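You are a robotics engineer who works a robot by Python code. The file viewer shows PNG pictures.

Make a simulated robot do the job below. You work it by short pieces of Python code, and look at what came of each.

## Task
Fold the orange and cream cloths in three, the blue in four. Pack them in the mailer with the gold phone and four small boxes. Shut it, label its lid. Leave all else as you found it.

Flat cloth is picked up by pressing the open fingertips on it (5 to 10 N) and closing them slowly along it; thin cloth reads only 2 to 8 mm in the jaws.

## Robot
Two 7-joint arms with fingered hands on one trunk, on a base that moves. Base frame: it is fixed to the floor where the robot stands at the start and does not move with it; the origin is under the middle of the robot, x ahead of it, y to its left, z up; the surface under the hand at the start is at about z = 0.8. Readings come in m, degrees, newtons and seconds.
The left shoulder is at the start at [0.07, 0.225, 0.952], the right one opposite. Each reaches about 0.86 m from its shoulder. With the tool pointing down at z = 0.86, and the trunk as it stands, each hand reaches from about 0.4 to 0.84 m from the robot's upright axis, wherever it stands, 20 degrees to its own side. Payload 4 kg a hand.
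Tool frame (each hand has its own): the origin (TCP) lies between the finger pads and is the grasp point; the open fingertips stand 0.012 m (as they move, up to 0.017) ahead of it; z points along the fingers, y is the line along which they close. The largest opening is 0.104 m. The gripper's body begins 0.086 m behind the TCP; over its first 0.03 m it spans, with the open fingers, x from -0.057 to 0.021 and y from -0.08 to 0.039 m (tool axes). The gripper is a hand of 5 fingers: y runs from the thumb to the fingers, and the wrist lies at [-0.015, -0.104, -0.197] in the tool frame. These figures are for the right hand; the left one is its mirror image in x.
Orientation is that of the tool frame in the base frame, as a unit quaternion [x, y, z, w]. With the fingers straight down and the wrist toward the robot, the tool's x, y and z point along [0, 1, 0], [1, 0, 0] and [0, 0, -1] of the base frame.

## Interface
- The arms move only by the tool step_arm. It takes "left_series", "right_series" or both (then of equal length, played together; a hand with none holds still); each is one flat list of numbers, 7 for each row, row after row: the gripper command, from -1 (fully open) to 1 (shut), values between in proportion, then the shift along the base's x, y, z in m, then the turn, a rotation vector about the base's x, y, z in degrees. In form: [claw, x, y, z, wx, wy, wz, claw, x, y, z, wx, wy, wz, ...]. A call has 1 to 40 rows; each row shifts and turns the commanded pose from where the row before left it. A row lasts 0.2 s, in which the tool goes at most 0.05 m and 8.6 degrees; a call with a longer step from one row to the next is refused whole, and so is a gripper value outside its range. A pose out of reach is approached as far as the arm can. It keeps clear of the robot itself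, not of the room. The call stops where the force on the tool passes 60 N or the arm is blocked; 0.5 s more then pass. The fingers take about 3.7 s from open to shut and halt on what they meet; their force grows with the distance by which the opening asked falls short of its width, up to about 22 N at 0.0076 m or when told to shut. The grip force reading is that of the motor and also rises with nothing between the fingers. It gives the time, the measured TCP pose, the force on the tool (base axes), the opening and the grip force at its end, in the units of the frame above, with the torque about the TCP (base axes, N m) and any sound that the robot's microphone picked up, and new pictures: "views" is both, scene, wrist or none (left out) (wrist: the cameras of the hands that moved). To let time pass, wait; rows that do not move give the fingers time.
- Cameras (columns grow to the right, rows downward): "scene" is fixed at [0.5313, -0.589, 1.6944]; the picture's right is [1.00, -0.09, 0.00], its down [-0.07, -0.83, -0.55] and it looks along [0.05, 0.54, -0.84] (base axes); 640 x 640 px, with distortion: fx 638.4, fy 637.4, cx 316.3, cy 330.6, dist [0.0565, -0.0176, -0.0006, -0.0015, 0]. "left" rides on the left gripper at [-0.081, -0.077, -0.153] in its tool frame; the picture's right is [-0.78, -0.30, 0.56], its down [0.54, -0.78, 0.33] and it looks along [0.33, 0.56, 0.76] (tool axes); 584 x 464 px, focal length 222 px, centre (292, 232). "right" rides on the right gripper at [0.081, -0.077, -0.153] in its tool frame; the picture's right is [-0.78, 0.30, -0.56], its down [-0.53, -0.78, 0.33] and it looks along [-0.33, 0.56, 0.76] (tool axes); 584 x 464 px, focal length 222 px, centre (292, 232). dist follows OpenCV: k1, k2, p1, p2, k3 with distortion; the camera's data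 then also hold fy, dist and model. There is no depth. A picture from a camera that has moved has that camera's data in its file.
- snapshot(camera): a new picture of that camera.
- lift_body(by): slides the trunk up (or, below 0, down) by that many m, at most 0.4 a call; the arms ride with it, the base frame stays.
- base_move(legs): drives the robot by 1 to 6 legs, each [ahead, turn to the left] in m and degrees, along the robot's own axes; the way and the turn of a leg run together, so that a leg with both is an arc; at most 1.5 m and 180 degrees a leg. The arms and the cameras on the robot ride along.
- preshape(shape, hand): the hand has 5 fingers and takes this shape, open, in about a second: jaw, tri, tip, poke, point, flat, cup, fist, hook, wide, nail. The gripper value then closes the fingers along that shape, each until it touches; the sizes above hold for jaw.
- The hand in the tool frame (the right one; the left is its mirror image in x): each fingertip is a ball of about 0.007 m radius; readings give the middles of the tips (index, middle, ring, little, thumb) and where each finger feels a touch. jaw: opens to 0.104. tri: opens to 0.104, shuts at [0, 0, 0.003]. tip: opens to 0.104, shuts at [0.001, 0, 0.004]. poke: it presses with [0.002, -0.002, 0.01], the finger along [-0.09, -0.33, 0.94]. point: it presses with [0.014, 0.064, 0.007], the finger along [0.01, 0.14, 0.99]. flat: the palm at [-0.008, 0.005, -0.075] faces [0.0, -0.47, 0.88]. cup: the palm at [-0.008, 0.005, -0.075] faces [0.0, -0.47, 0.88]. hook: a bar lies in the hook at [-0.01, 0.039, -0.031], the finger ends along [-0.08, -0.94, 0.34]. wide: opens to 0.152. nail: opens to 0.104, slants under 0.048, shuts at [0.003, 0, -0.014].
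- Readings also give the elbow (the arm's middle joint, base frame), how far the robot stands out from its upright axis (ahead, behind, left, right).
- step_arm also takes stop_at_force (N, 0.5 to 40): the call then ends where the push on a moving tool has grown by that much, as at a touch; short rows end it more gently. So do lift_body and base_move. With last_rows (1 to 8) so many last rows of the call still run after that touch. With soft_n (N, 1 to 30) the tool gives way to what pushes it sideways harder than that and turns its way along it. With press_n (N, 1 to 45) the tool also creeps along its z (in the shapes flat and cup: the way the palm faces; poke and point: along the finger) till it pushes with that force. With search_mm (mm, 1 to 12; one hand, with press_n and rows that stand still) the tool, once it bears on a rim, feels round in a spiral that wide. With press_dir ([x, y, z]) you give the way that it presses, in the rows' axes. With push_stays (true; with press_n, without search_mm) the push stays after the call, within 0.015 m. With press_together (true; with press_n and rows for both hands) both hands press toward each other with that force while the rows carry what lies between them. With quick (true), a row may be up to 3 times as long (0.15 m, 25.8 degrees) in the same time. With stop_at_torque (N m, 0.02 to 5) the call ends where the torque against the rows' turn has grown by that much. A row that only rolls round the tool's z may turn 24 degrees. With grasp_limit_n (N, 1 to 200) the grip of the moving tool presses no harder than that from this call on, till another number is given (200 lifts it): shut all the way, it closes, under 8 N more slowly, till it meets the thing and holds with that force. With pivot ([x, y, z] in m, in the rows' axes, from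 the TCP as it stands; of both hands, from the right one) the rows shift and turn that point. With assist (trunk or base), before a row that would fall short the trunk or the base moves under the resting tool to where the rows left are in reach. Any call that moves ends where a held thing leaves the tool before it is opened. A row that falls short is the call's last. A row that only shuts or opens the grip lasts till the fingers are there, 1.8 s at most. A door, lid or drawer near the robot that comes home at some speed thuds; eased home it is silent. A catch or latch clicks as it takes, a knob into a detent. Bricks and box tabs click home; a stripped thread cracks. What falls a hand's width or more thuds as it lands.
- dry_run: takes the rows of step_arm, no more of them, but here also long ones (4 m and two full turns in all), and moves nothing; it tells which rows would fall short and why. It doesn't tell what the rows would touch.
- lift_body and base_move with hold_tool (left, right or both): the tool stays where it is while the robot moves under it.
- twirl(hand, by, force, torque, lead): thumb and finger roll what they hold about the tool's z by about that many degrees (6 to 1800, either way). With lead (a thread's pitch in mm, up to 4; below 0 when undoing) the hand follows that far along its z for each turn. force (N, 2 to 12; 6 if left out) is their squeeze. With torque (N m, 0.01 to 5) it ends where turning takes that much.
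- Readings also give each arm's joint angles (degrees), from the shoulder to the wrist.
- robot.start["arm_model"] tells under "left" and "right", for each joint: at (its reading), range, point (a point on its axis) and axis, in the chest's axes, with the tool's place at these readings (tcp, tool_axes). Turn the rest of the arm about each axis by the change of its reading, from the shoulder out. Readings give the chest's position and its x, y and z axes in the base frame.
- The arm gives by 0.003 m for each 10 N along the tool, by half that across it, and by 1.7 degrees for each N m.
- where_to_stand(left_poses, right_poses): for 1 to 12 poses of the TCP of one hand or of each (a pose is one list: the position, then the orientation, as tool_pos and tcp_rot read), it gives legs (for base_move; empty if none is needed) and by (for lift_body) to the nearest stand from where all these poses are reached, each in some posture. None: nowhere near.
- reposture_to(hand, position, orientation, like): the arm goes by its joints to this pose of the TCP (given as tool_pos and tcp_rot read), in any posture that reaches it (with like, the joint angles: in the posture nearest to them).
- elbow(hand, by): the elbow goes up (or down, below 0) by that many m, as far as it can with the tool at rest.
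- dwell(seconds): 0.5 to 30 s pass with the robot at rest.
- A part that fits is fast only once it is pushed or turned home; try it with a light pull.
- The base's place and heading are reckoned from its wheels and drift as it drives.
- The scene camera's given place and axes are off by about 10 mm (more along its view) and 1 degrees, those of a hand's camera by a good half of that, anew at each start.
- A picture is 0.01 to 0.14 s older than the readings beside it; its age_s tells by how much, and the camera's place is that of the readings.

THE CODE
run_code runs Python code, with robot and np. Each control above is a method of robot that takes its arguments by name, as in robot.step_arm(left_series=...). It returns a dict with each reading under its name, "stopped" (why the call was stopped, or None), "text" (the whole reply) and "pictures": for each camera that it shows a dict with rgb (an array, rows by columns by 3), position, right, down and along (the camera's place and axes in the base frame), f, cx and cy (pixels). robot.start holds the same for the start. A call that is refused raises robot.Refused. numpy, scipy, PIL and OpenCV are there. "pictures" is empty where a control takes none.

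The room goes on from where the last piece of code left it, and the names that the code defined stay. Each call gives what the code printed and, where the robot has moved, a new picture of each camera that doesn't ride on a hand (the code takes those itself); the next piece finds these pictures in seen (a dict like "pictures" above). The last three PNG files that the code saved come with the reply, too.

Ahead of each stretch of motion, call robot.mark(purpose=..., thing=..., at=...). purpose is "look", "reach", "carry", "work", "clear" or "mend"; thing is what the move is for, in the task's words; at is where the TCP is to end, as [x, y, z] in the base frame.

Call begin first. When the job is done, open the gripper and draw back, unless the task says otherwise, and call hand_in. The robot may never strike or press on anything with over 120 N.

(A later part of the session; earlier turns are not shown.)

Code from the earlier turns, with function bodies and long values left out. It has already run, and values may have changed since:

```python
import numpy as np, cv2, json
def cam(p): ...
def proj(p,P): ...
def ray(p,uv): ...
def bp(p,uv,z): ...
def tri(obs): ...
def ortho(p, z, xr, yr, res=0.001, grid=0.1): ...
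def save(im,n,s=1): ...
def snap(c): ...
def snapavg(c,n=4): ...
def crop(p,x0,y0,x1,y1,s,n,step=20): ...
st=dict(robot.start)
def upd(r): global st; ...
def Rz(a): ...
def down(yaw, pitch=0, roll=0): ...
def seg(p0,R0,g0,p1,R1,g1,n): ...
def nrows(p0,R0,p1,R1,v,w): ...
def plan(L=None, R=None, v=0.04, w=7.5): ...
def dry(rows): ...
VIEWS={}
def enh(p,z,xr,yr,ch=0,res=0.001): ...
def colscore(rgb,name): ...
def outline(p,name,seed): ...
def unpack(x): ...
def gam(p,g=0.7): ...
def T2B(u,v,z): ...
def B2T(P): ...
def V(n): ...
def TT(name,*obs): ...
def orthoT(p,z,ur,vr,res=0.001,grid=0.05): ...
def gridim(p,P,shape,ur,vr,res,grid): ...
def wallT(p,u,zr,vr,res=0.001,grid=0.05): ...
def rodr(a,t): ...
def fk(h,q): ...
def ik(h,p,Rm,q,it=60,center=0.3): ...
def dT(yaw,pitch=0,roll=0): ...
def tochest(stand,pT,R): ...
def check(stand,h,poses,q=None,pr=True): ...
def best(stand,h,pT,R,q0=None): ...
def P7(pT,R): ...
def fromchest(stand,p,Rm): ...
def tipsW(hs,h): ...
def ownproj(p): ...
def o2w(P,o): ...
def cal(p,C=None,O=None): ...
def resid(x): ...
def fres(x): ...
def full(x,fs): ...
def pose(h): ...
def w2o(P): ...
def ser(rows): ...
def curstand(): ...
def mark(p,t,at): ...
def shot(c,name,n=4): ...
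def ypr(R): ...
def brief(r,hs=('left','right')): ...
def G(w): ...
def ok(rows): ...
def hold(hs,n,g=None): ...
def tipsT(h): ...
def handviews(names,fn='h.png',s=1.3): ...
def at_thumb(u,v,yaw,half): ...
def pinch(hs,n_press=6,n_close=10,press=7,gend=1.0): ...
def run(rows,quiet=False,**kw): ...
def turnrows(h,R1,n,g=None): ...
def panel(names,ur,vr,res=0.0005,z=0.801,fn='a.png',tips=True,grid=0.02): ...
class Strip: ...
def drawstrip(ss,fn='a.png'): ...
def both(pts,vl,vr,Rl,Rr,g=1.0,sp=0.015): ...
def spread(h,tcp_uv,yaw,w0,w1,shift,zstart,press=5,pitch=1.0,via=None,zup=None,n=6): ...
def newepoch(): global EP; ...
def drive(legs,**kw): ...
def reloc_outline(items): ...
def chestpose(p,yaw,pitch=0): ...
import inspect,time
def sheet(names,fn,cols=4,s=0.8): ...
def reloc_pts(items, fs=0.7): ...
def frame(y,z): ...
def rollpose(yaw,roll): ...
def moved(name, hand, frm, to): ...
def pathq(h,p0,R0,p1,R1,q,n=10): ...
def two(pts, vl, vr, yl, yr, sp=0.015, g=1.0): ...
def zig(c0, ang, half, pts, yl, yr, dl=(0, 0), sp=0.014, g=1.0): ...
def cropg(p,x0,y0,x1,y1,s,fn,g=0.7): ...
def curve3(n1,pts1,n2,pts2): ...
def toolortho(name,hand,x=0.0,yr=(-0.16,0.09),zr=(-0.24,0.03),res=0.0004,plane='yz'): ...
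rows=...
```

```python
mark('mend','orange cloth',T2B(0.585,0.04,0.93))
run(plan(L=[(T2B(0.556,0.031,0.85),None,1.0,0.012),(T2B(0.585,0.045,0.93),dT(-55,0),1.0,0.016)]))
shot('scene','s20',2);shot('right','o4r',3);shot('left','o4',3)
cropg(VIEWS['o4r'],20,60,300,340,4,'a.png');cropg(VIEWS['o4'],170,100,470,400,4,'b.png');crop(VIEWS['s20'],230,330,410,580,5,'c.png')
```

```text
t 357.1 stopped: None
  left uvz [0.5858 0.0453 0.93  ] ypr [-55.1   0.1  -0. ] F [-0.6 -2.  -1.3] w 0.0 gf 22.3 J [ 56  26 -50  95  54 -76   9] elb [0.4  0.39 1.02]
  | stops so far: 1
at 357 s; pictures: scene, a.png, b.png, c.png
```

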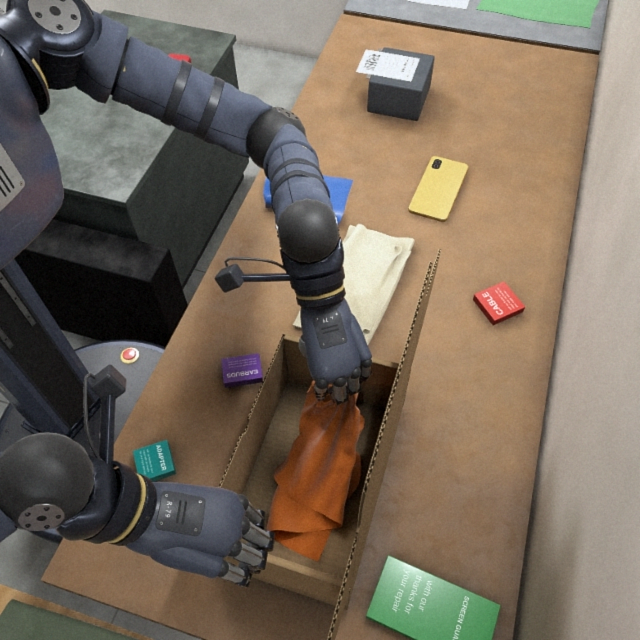

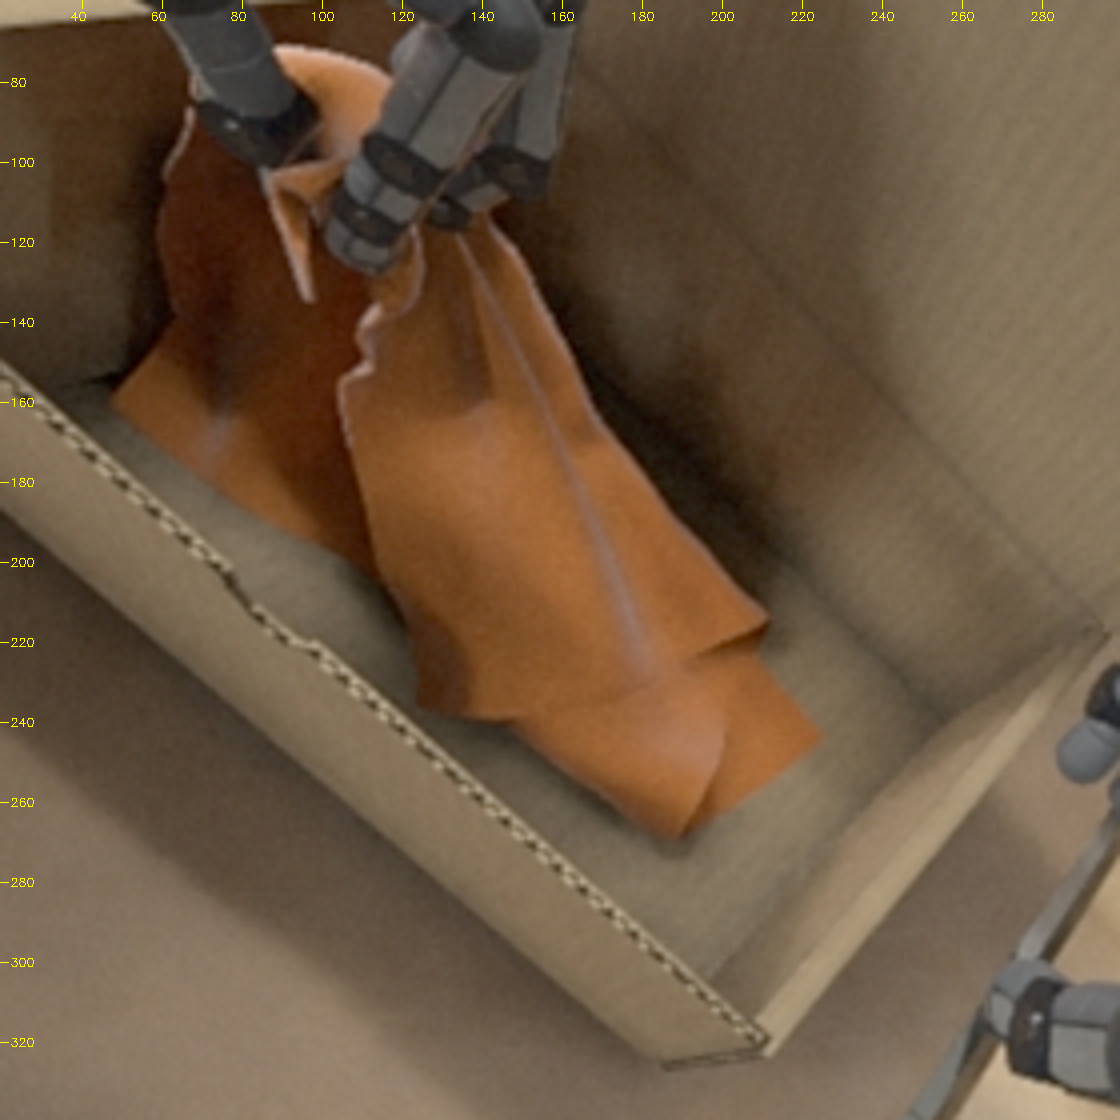

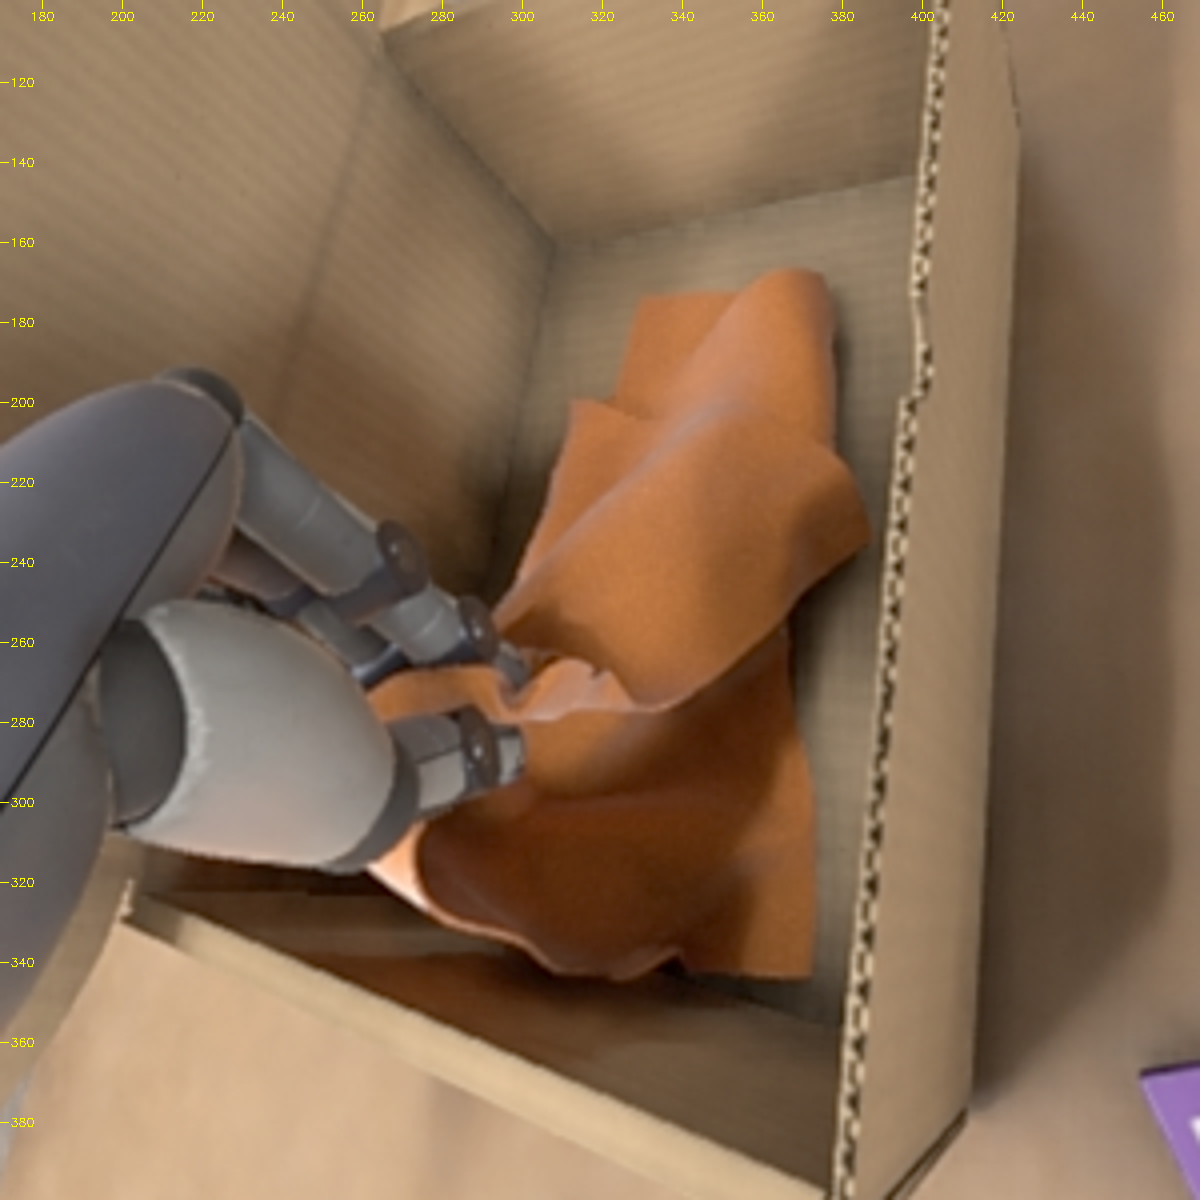

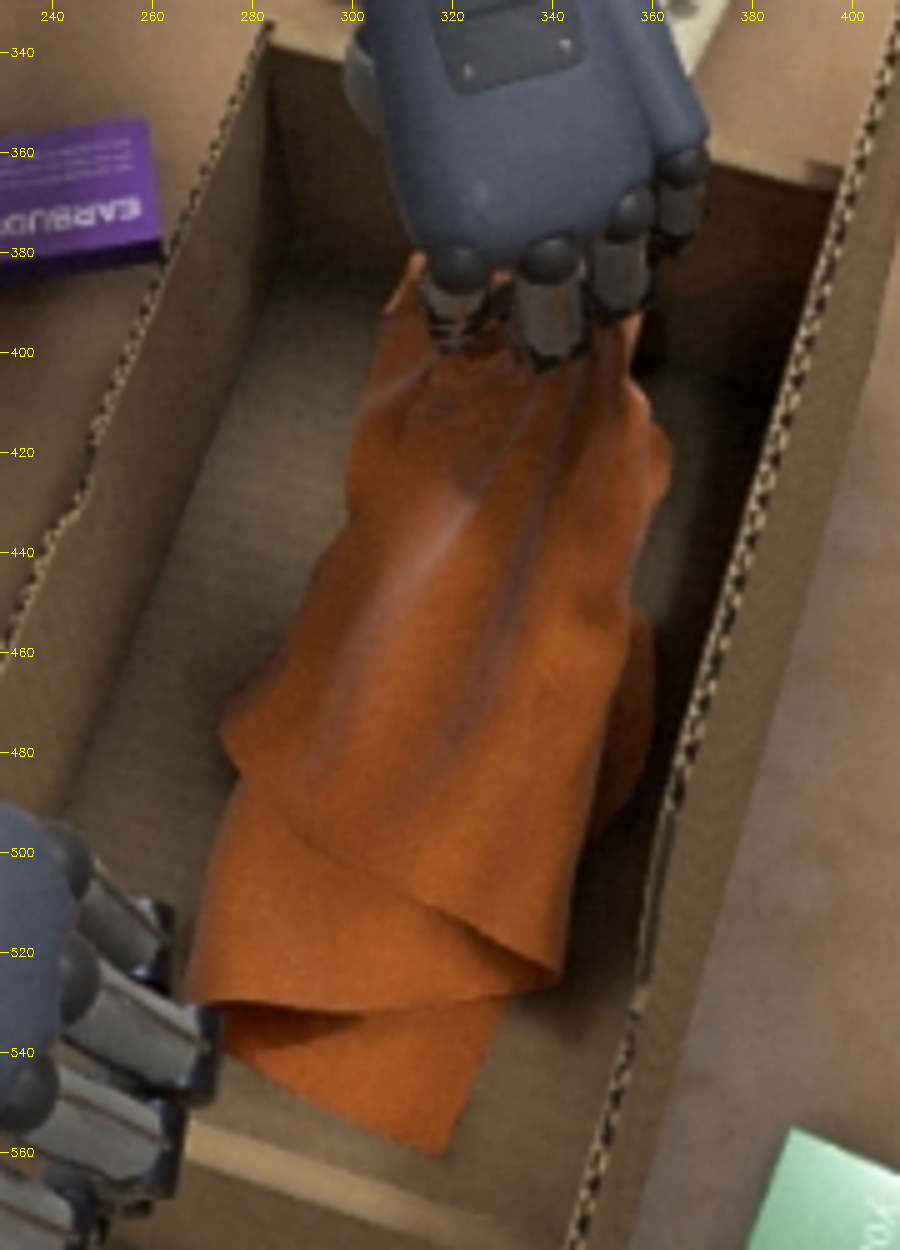

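```python
S=curstand();qL=np.radians(st['left_joint angles']);qR=np.radians(st['right_joint angles'])
Lp=[((0.58,0.04,1.05),dT(-35,8)),((0.575,0.05,1.18),dT(-10,20))]
Rp=[((0.52,-0.19,1.04),dT(0,0,25)),((0.50,-0.11,1.06),dT(-20,0,48))]
check(S,'left',Lp,qL);check(S,'right',Rp,qR)
rows=plan(L=[(T2B(*p),R,1.0) for p,R in Lp],R=[(T2B(*p),R,G(0.044)) for p,R in Rp],v=0.022,w=6)
if ok(rows):
    run(rows);time.sleep(3)
    shot('scene','s21',2);shot('right','o5r',3);shot('left','o5',3);handviews(['o5','o5r'],'a.png',1.6);crop(VIEWS['s21'],220,230,420,580,4,'b.png')
```

```text
left [0.58 0.04 1.05] m 33 j6 q [ 75.  30. -60. 106.  50. -82.  43.] elb [0.43 0.41 1.11] wr [0.48 0.13 1.23] wr_c [0.47 0.11 0.06]
left [0.575 0.05  1.18 ] m 24 j6 q [109.  28. -84. 108.  54. -91.  80.] elb [0.42 0.4  1.27] wr [0.41 0.09 1.33] wr_c [0.41 0.06 0.15]
right [ 0.52 -0.19  1.04] m 41 j4 q [ 86.  60. -78. 103.  89. -55.  39.] elb [ 0.14 -0.43  1.17] wr [ 0.42 -0.29  1.21] wr_c [ 0.49 -0.31  0.04]
right [ 0.5  -0.11  1.06] m 22 j4 q [ 79.  63. -76. 122.  61. -44.  94.] elb [ 0.12 -0.43  1.15] wr [ 0.35 -0.22  1.18] wr_c [ 0.41 -0.26  0.01]
t 360.2 stopped: None
  left uvz [0.5748 0.0497 1.1791] ypr [-10.1  19.7   0.1] F [-0.4 -1.1 -1.8] w 0.0 gf 21.5 J [  80   16  -48  108   28 -112   55] elb [0.44 0.33 1.13]
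  right uvz [ 0.4995 -0.1096  1.0602] ypr [-19.8   0.1  48.5] F [ 0.7 -0.6 -0.7] w 0.0437 gf 0.1 J [ 80  64 -77 123  61 -43  94] elb [ 0.12 -0.43  1.15]
  | stops so far: 1
at 362 s; pictures: scene, a.png, b.png
```

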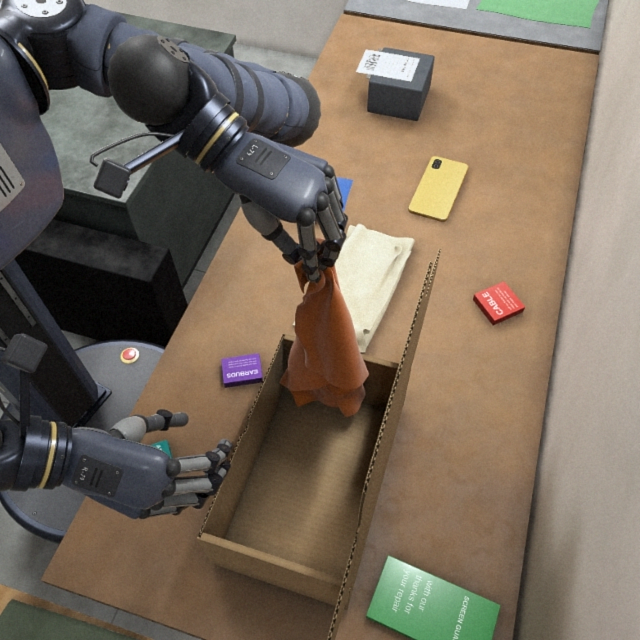

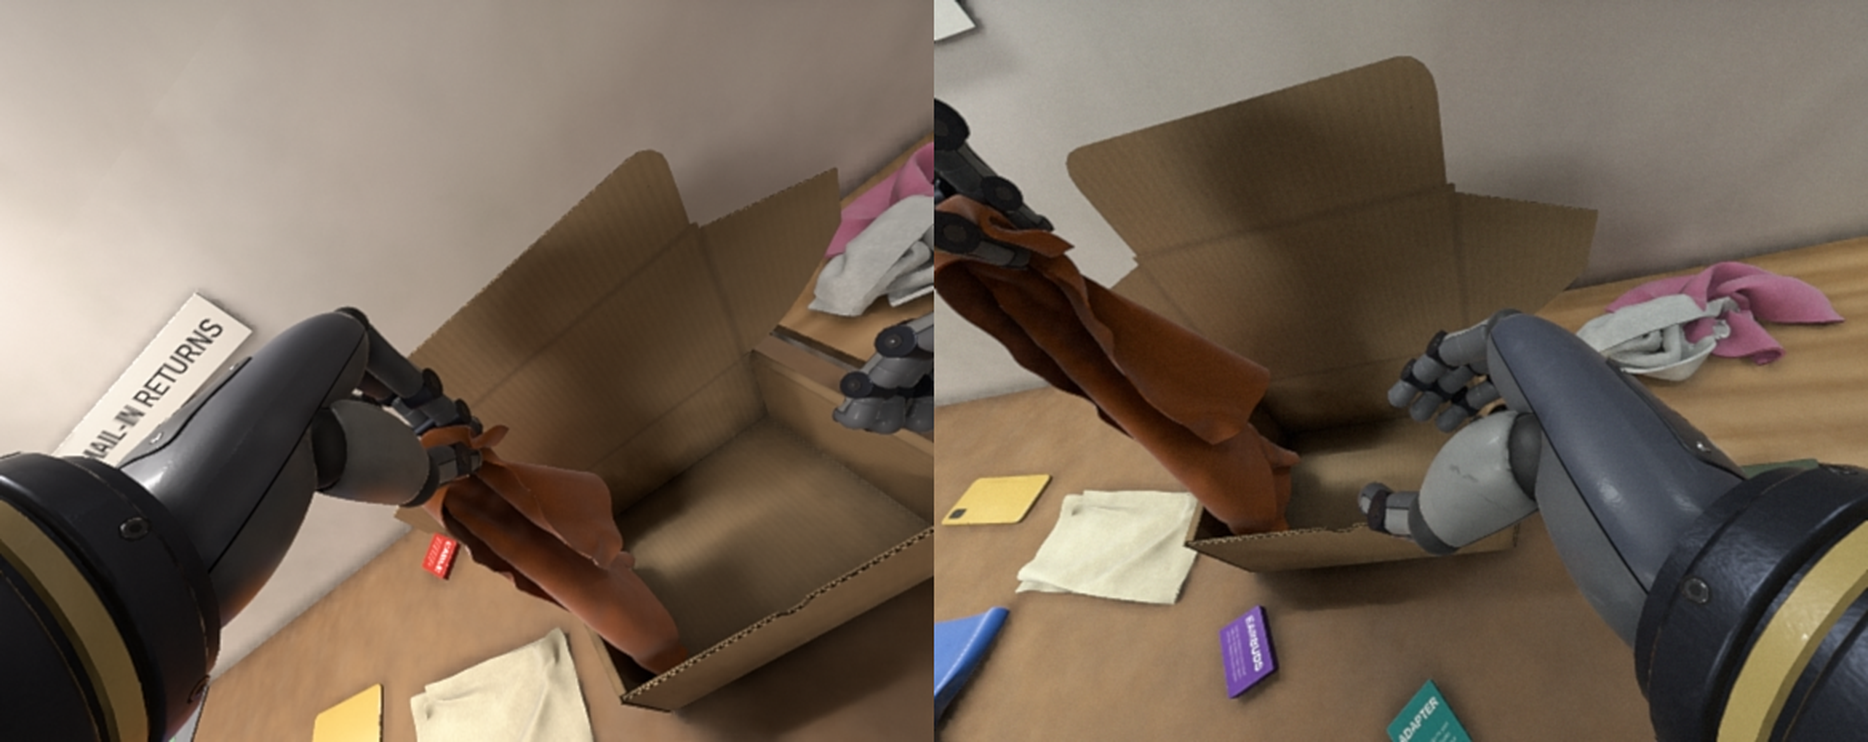

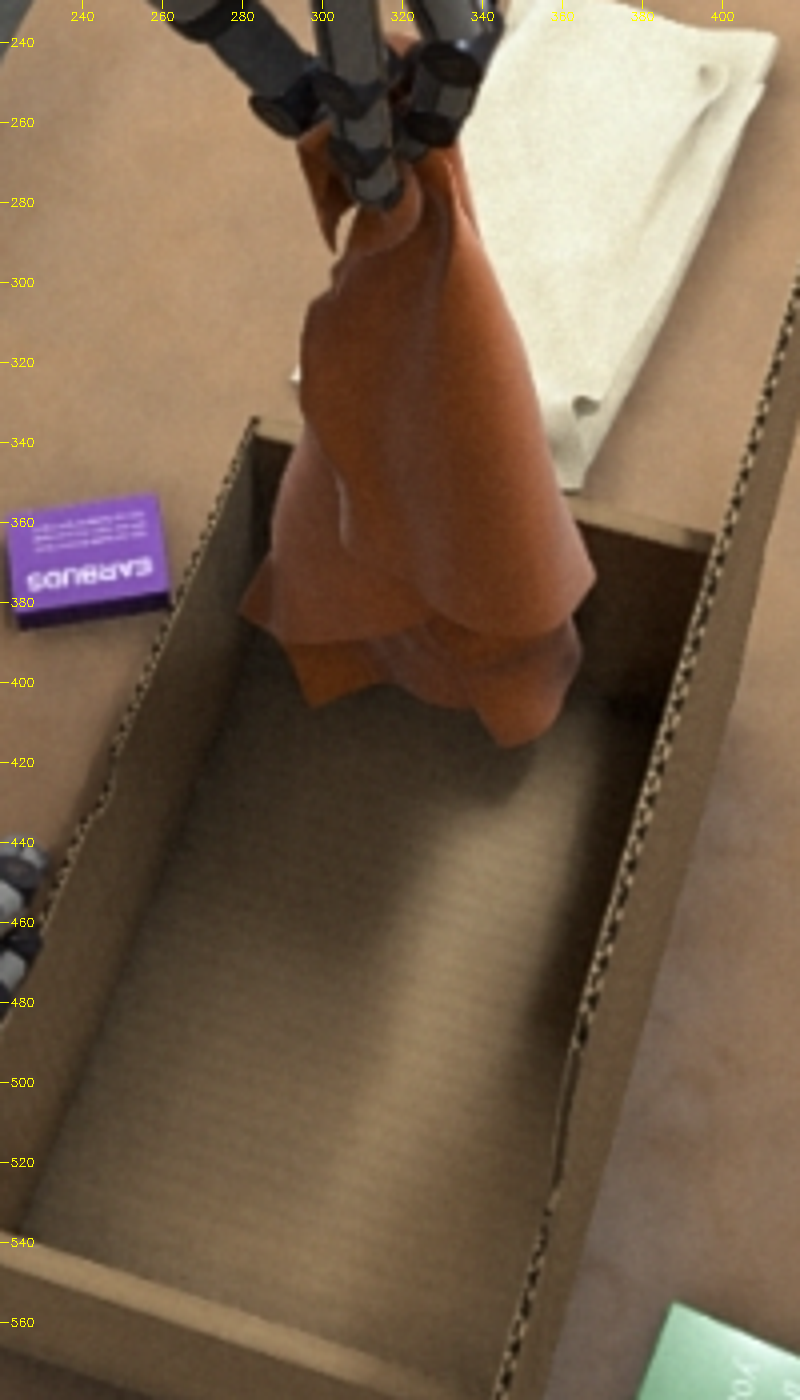

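```python
shot('scene','s21',3);shot('right','o5r',4);shot('left','o5',4)
cropg(VIEWS['o5r'],0,100,250,350,5,'a.png',0.55);cropg(VIEWS['o5'],250,240,450,440,6,'b.png',0.6);cropg(VIEWS['s21'],270,250,380,425,7,'c.png',0.6)
```

```text
at 362 s; pictures: a.png, b.png, c.png
```

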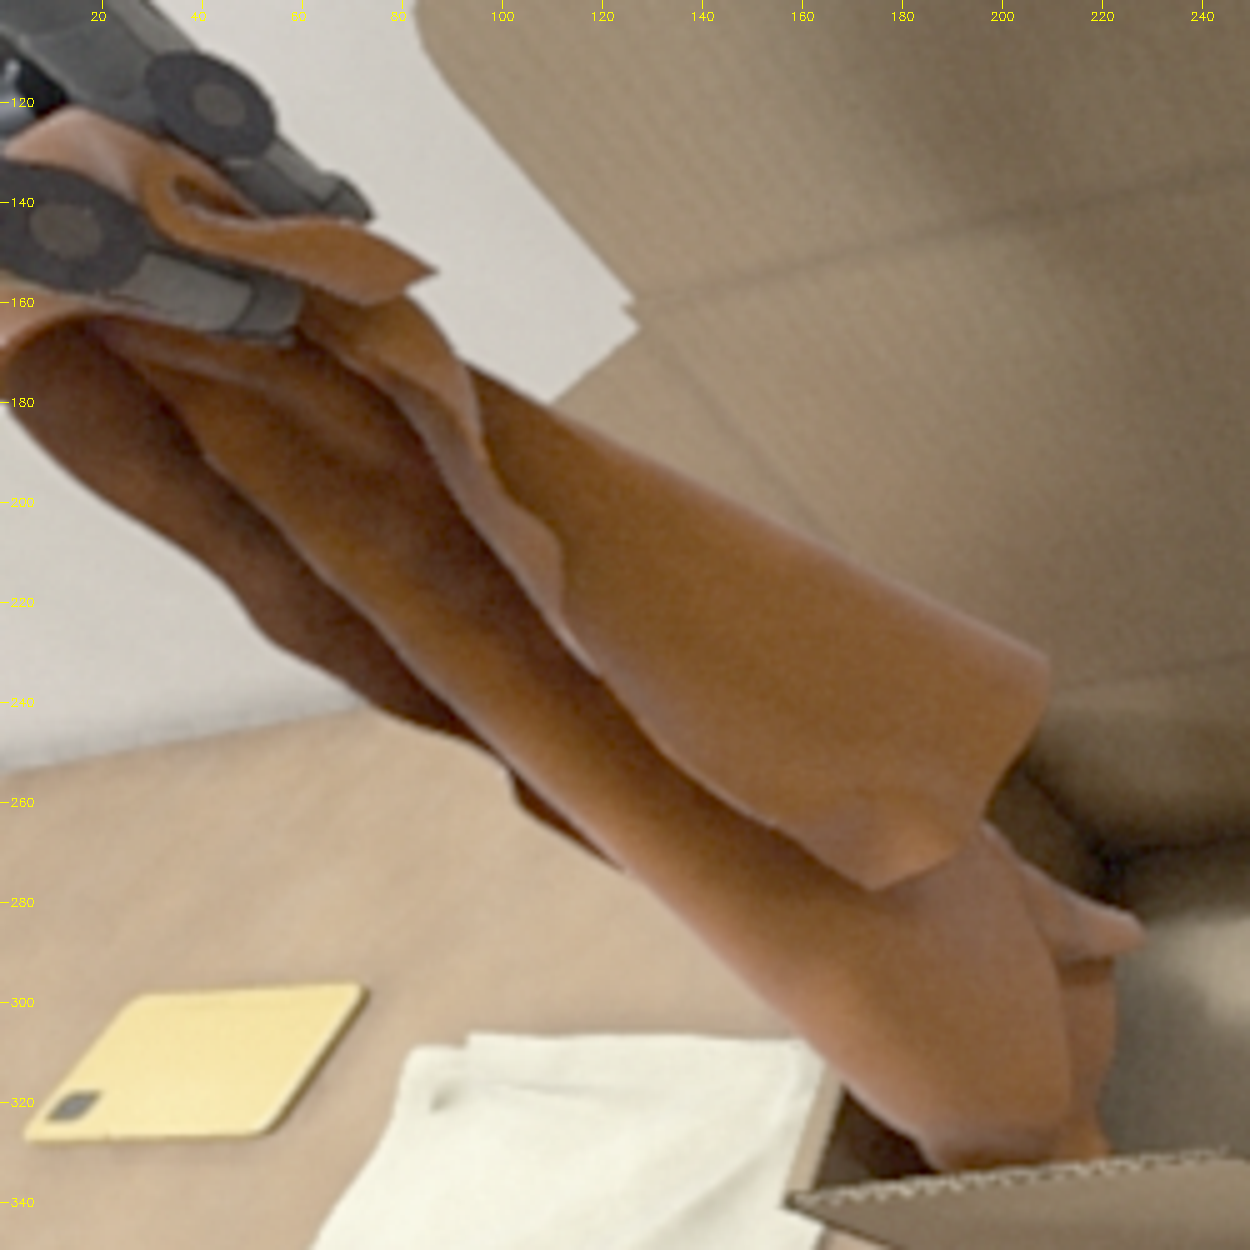

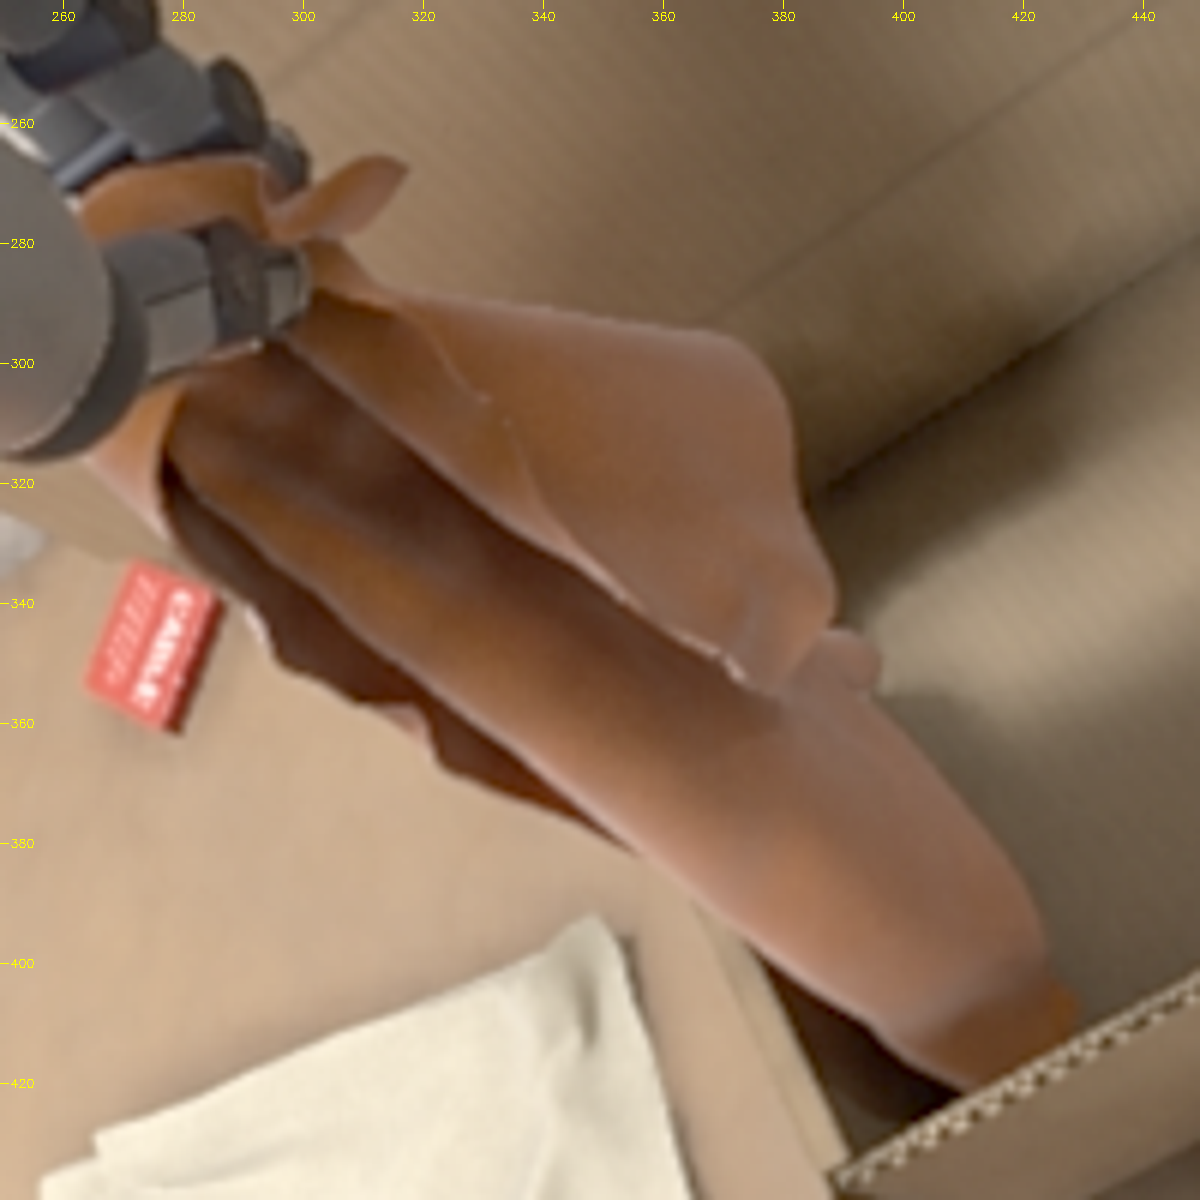

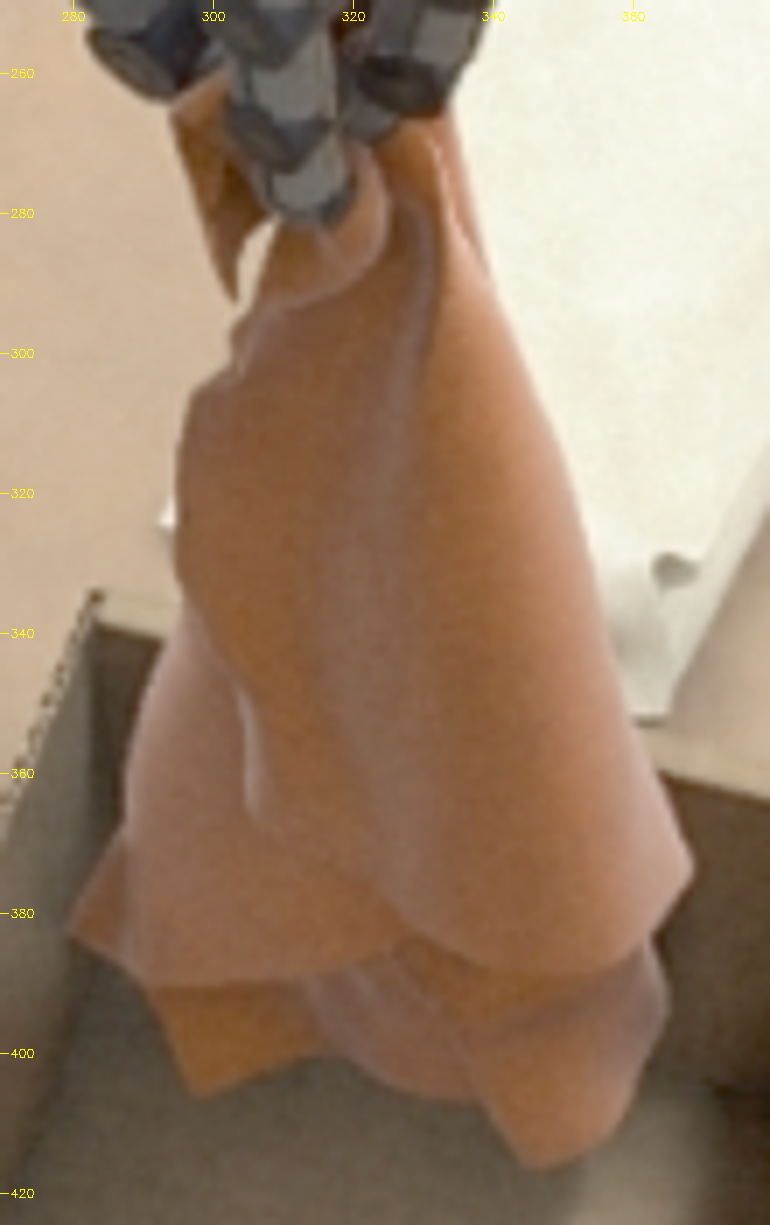

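```python
def curve3(n1,pts1,n2,pts2,zr=(0.80,0.88)):
    p2=np.array(pts2,float);d=np.r_[0,np.cumsum(np.linalg.norm(np.diff(p2,axis=0),axis=1))];t=np.linspace(0,d[-1],400)
    q=np.c_[np.interp(t,d,p2[:,0]),np.interp(t,d,p2[:,1])];out=[]
    for uv in pts1:
        zs=np.arange(*zr,0.0005);P=np.array([bp(V(n1),np.array([uv]),z)[0] for z in zs]);pr=proj(V(n2),P)
        dd=np.linalg.norm(pr[:,None]-q[None],axis=2).min(1);i=dd.argmin();print(uv,B2T(P[i]).round(3),'px %.1f'%dd[i]);out.append(B2T(P[i]))
    return np.array(out)
TT('corner',('o5r',(174.5,277.5)),('o5',(378,356)),('s21',(306.5,366)))
TT('corner2',('o5r',(174.5,277.5)),('o5',(378,356)))
TT('lip',('o5r',(87,154)),('o5',(317.5,267.5)),('s21',(303,292)))
TT('fold',('o5r',(209,231)),('s21',(368.5,374)))
print('edge');e=curve3('o5r',[(112,222),(120,235),(133,249),(147,260),(160,269)],'o5',[(330,306),(338,320),(343,331),(355,340),(370,349),(378,356)],(0.97,1.16))
print('hem');e=curve3('o5r',[(185,274),(194,267),(200,254),(208,242)],'o5',[(378,356),(384,347),(389,339),(385,327),(382,316),(380,305),(372,296)],(0.95,1.1))
print('inner');e=curve3('o5r',[(100,250),(125,274),(150,298),(170,319)],'o5',[(300,340),(320,354),(340,368),(356,382),(375,398),(395,411)],(0.86,1.1))
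```

```text
corner [0.5618 0.0564 0.9866] [0.0079 0.0037 0.0113]
corner2 [0.5572 0.0576 0.9972] [0. 0.]
lip [0.5714 0.0275 1.1652] [0.0004 0.0012 0.0015]
fold [0.6439 0.0437 0.9882] [0.0103 0.0103]
edge
(112, 222) [0.555 0.049 1.108] px 0.2
(120, 235) [0.554 0.054 1.091] px 0.1
(133, 249) [0.549 0.052 1.073] px 0.1
(147, 260) [0.548 0.051 1.053] px 0.1
(160, 269) [0.55  0.052 1.03 ] px 0.1
hem
(185, 274) [0.564 0.048 0.992] px 0.0
(194, 267) [0.57  0.034 0.995] px 0.1
(200, 254) [0.588 0.027 0.999] px 0.1
(208, 242) [0.607 0.019 1.   ] px 0.1
inner
(100, 250) [0.553 0.092 1.076] px 0.2
(125, 274) [0.545 0.091 1.037] px 0.2
(150, 298) [0.539 0.095 0.985] px 0.1
(170, 319) [0.526 0.093 0.939] px 0.1
at 362 s; pictures: none, as the robot has not moved
```

```python
qL=np.radians(st['left_joint angles']);qR=np.radians(st['right_joint angles'])
pl0=B2T(pose('left')[0]);Rl0=pose('left')[1];pr0=B2T(pose('right')[0]);Rr0=pose('right')[1]
for dz in(0,0.12):
    S=np.array(curstand());S[3]+=dz
    for yl,pit in((15,20),(30,20),(30,5),(45,10)):
        w,q,P=pathq('left',pl0,Rl0,np.array([0.585,0.04,1.18]),dT(yl,pit),qL);print(dz,'L',yl,pit,'m %.0f'%w,np.degrees(q).round())
    for yr,ro in((-45,50),(-60,50),(-60,65),(-75,60)):
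        w,q,P=pathq('right',pr0,Rr0,np.array([0.575,0.02,1.025]),dT(yr,0,ro),qR);print(dz,'R',yr,ro,'m %.0f'%w,np.degrees(q).round())
S=curstand()
for yl,pit in((15,20),(25,20),(25,10)): print(yl,pit,ok(plan(L=[(T2B(0.585,0.04,1.18),dT(yl,pit),1.0)])))
for yr,ro in((-45,50),(-60,55)): print(yr,ro,ok(plan(R=[(T2B(0.575,0.02,1.025),dT(yr,0,ro))])))
```

```text
0 L 15 20 m 18 [ 130.   11. -111.   95.   73.  -91.  105.]
0 L 30 20 m 18 [ 133.    2. -117.   85.   83.  -97.  112.]
0 L 30 5 m 18 [ 131.    6. -113.   78.   93.  -95.  104.]
0 L 45 10 m 14 [ 132.   -3. -120.   70.   97. -101.  113.]
0 R -45 50 m 20 [ 66.  25. -70. 114.  19. -83. 129.]
0 R -60 50 m 15 [  66.   17.  -72.  112.   11. -100.  138.]
0 R -60 65 m 17 [ 40.  11. -54. 116. -17. -87. 126.]
0 R -75 60 m 14 [ 36.  -5. -49. 108. -35. -99. 119.]
0.12 L 15 20 m 16 [ 117.   11. -114.  101.   61.  -92.  117.]
0.12 L 30 20 m 15 [ 120.    2. -119.   91.   73.  -96.  125.]
0.12 L 30 5 m 16 [ 118.    8. -114.   87.   81.  -92.  116.]
0.12 L 45 10 m 15 [ 119.   -1. -120.   79.   88.  -98.  126.]
0.12 R -45 50 m 25 [ 41.  21. -61. 108.  -1. -72. 119.]
0.12 R -60 50 m 24 [ 35.  10. -57. 105. -16. -85. 123.]
0.12 R -60 65 m 24 [ 22.   9. -51. 106. -31. -67. 129.]
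0.12 R -75 60 m 22 [ 24.  -1. -52. 100. -41. -85. 131.]
15 20 True
25 20 True
25 10 True
-45 50 True
-60 55 True
at 362 s; pictures: scene
```

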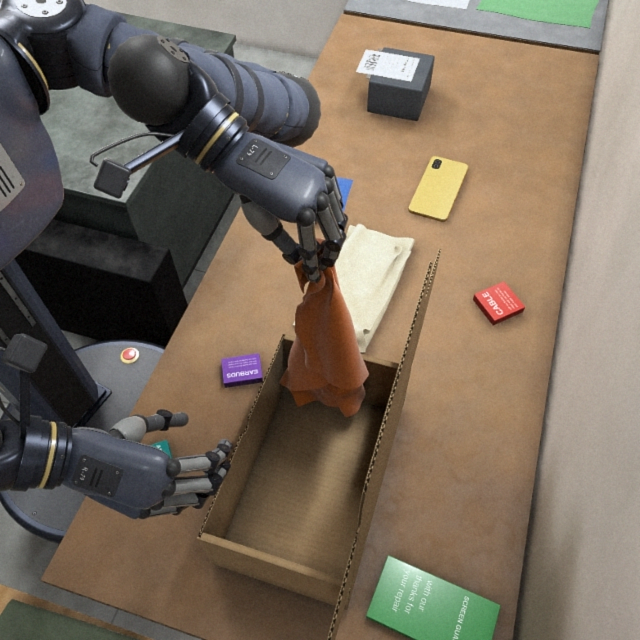

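```python
Rr=dT(-62,0,62);zr=B2T(Rr.apply([0,0,1]));k=np.array([0.582,0.007,1.063])
mark('reach','orange cloth',T2B(*k))
rows=plan(L=[(T2B(0.585,0.02,1.22),dT(28,20),1.0)],R=[(T2B(*(k-0.075*zr)),Rr,G(0.04))],v=0.02,w=4.5)
if ok(rows):
    run(rows);time.sleep(3.4)
    shot('scene','s22',2);shot('right','o6r',4);shot('left','o6',4);cropg(VIEWS['o6r'],60,100,360,400,4,'a.png',0.55);cropg(VIEWS['o6'],250,240,450,440,6,'b.png',0.6)
```

```text
t 364.5 stopped: None
  left uvz [0.5855 0.0209 1.221 ] ypr [28.2 20.2  0.1] F [ 0.3  1.1 -2.5] w 0.0 gf 21.5 J [ 118    4  -91   78   61 -115   99] elb [0.4  0.26 1.33]
  right uvz [ 0.5237 -0.0239  1.0981] ypr [-62.3  -0.   61.8] F [-1.4 -1.7 -2.2] w 0.04 gf 0.0 J [  77   29  -76  129   16 -103  154] elb [ 0.28 -0.32  1.11]
  | stops so far: 1
at 366 s; pictures: scene, a.png, b.png
```

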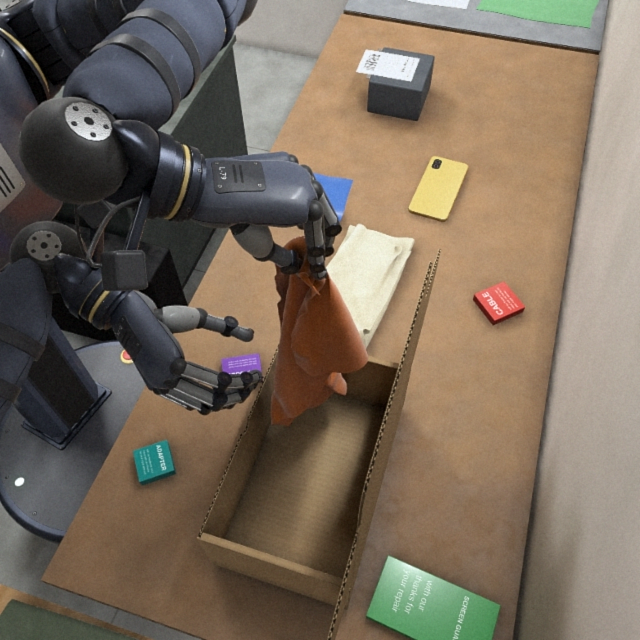

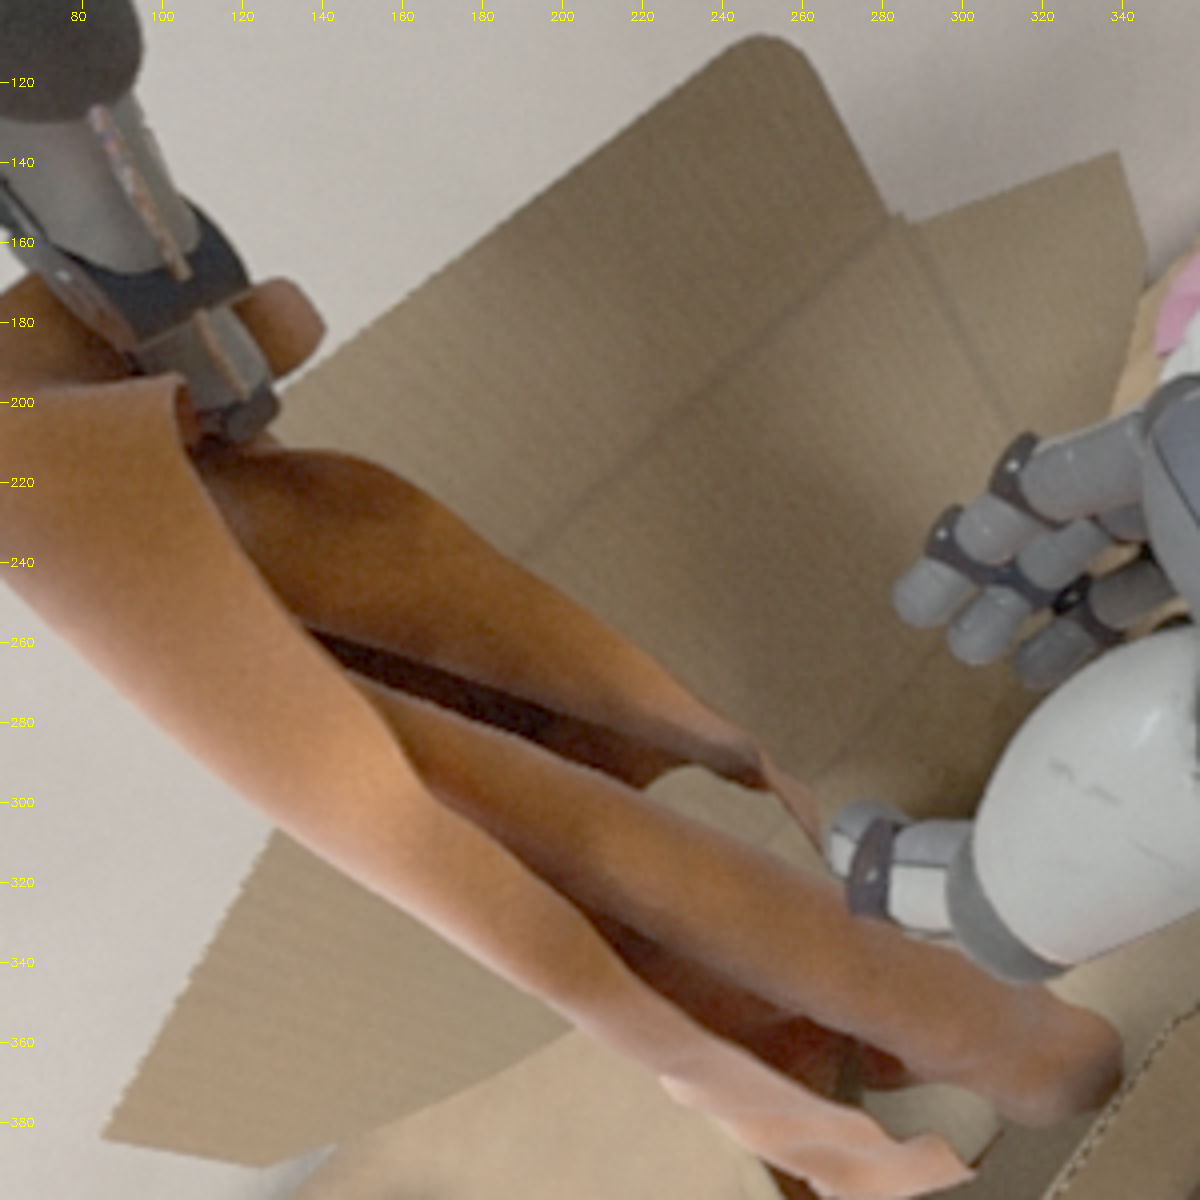

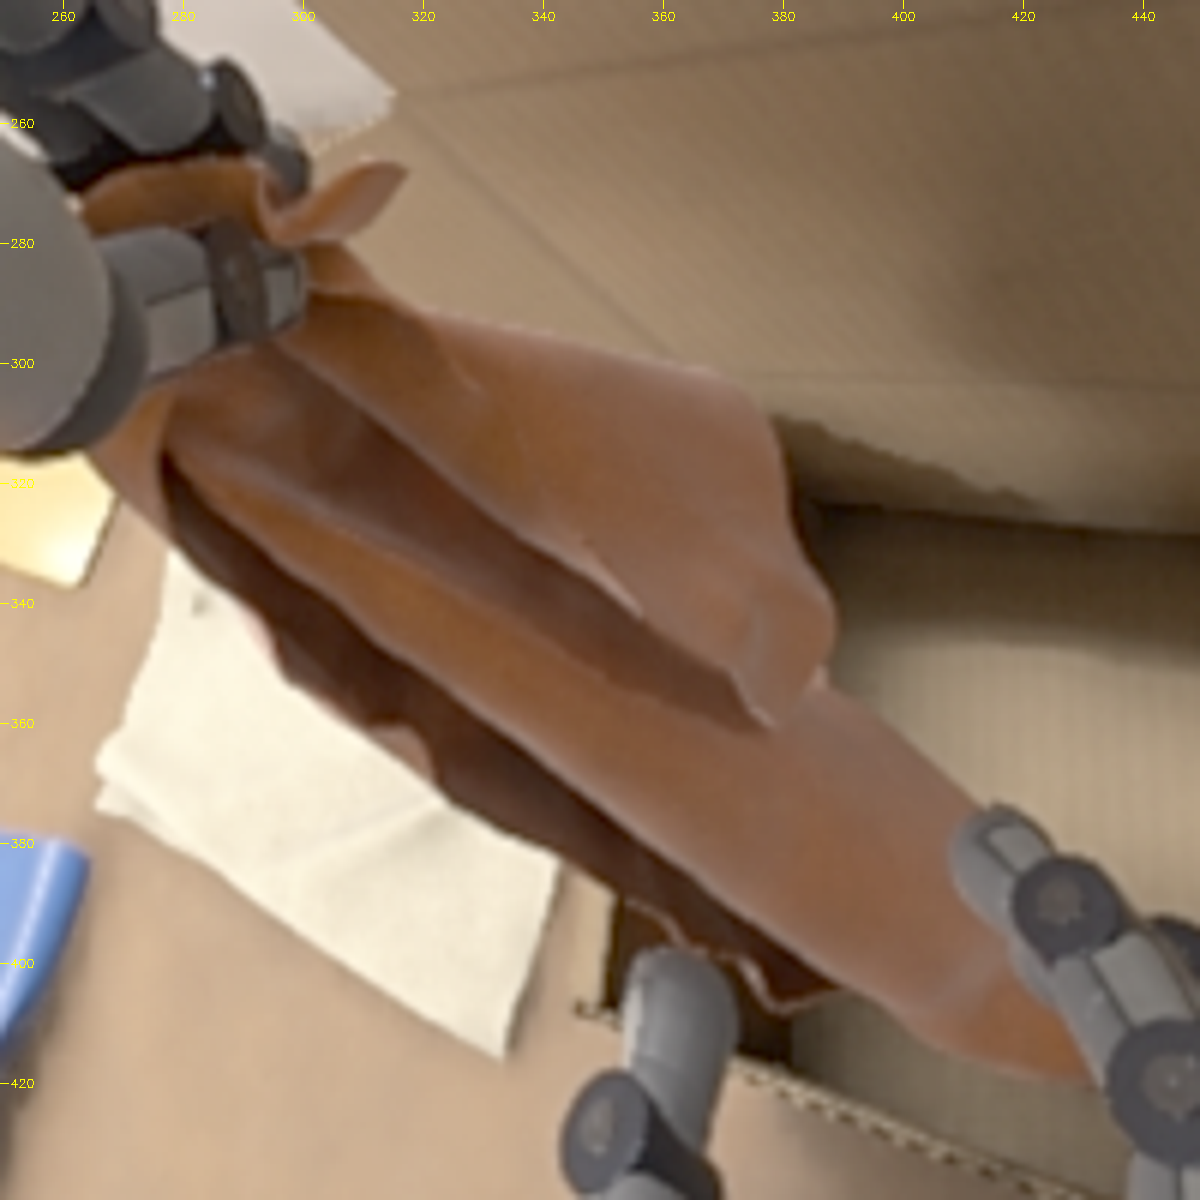

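```python
e=curve3('o6r',[(200,248),(215,260),(228,271),(240,281),(250,288),(258,299),(263,308)],'o6',[(330,306),(338,322),(350,335),(356,342),(364,348),(371,352),(378,361),(380,363)],(1.0,1.16))
print('inner');e=curve3('o6r',[(190,283),(220,297),(245,311),(265,320)],'o6',[(290,322),(310,335),(330,345),(350,354),(370,360),(390,356),(410,372)],(0.98,1.16))
im=(255*(VIEWS['o6']['rgb']/255)**0.6).astype(np.uint8);(P,R)=pose('right')
print(B2T(P),B2T(R.apply([0,1,0])),B2T(R.apply([0,0,1])),B2T(R.apply([1,0,0])))
for z in(1.05,1.04,1.03): print(B2T(bp(V('o6'),np.array([(378,361)]),z)[0]).round(3),proj(V('o6r'),bp(V('o6'),np.array([(378,361)]),z)).round(1))
```

```text
(200, 248) [0.572 0.009 1.148] px 0.3
(215, 260) [0.569 0.008 1.132] px 0.1
(228, 271) [0.566 0.008 1.116] px 0.2
(240, 281) [0.564 0.007 1.099] px 0.0
(250, 288) [0.564 0.006 1.083] px 0.2
(258, 299) [0.563 0.009 1.065] px 0.2
(263, 308) [0.563 0.013 1.049] px 0.1
inner
(190, 283) [0.555 0.032 1.142] px 0.2
(220, 297) [0.556 0.027 1.11 ] px 0.2
(245, 311) [0.558 0.025 1.072] px 0.2
(265, 320) [0.569 0.022 1.025] px 0.1
[ 0.5237 -0.0239  1.0981] [ 0.4655 -0.885  -0.0001] [ 0.78    0.4103 -0.4724] [0.4181 0.2198 0.8814]
[0.562 0.011 1.05 ] [[264.4 307.4]]
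[0.563 0.016 1.04 ] [[265.3 313.5]]
[0.565 0.02  1.03 ] [[266.1 319.3]]
at 366 s; pictures: none, as the robot has not moved
```

```python
run(plan(R=[(T2B(0.553,-0.003,1.076),None,G(0.03),0.014),(T2B(0.586,-0.002,1.066),None,None,0.01)]))
shot('right','o7r',3);shot('left','o7',3);cropg(VIEWS['o7r'],120,150,370,400,4,'a.png',0.55);cropg(VIEWS['o7'],290,260,450,420,6,'b.png',0.6)
```

```text
t 368.5 stopped: None
  right uvz [ 0.5859 -0.0016  1.0662] ypr [-62.1   0.1  61.8] F [-3.1 -0.8 -0.9] w 0.0309 gf 0.1 J [ 75  23 -79 115  11 -94 153] elb [ 0.29 -0.29  1.1 ]
  | stops so far: 1
at 369 s; pictures: scene, a.png, b.png
```

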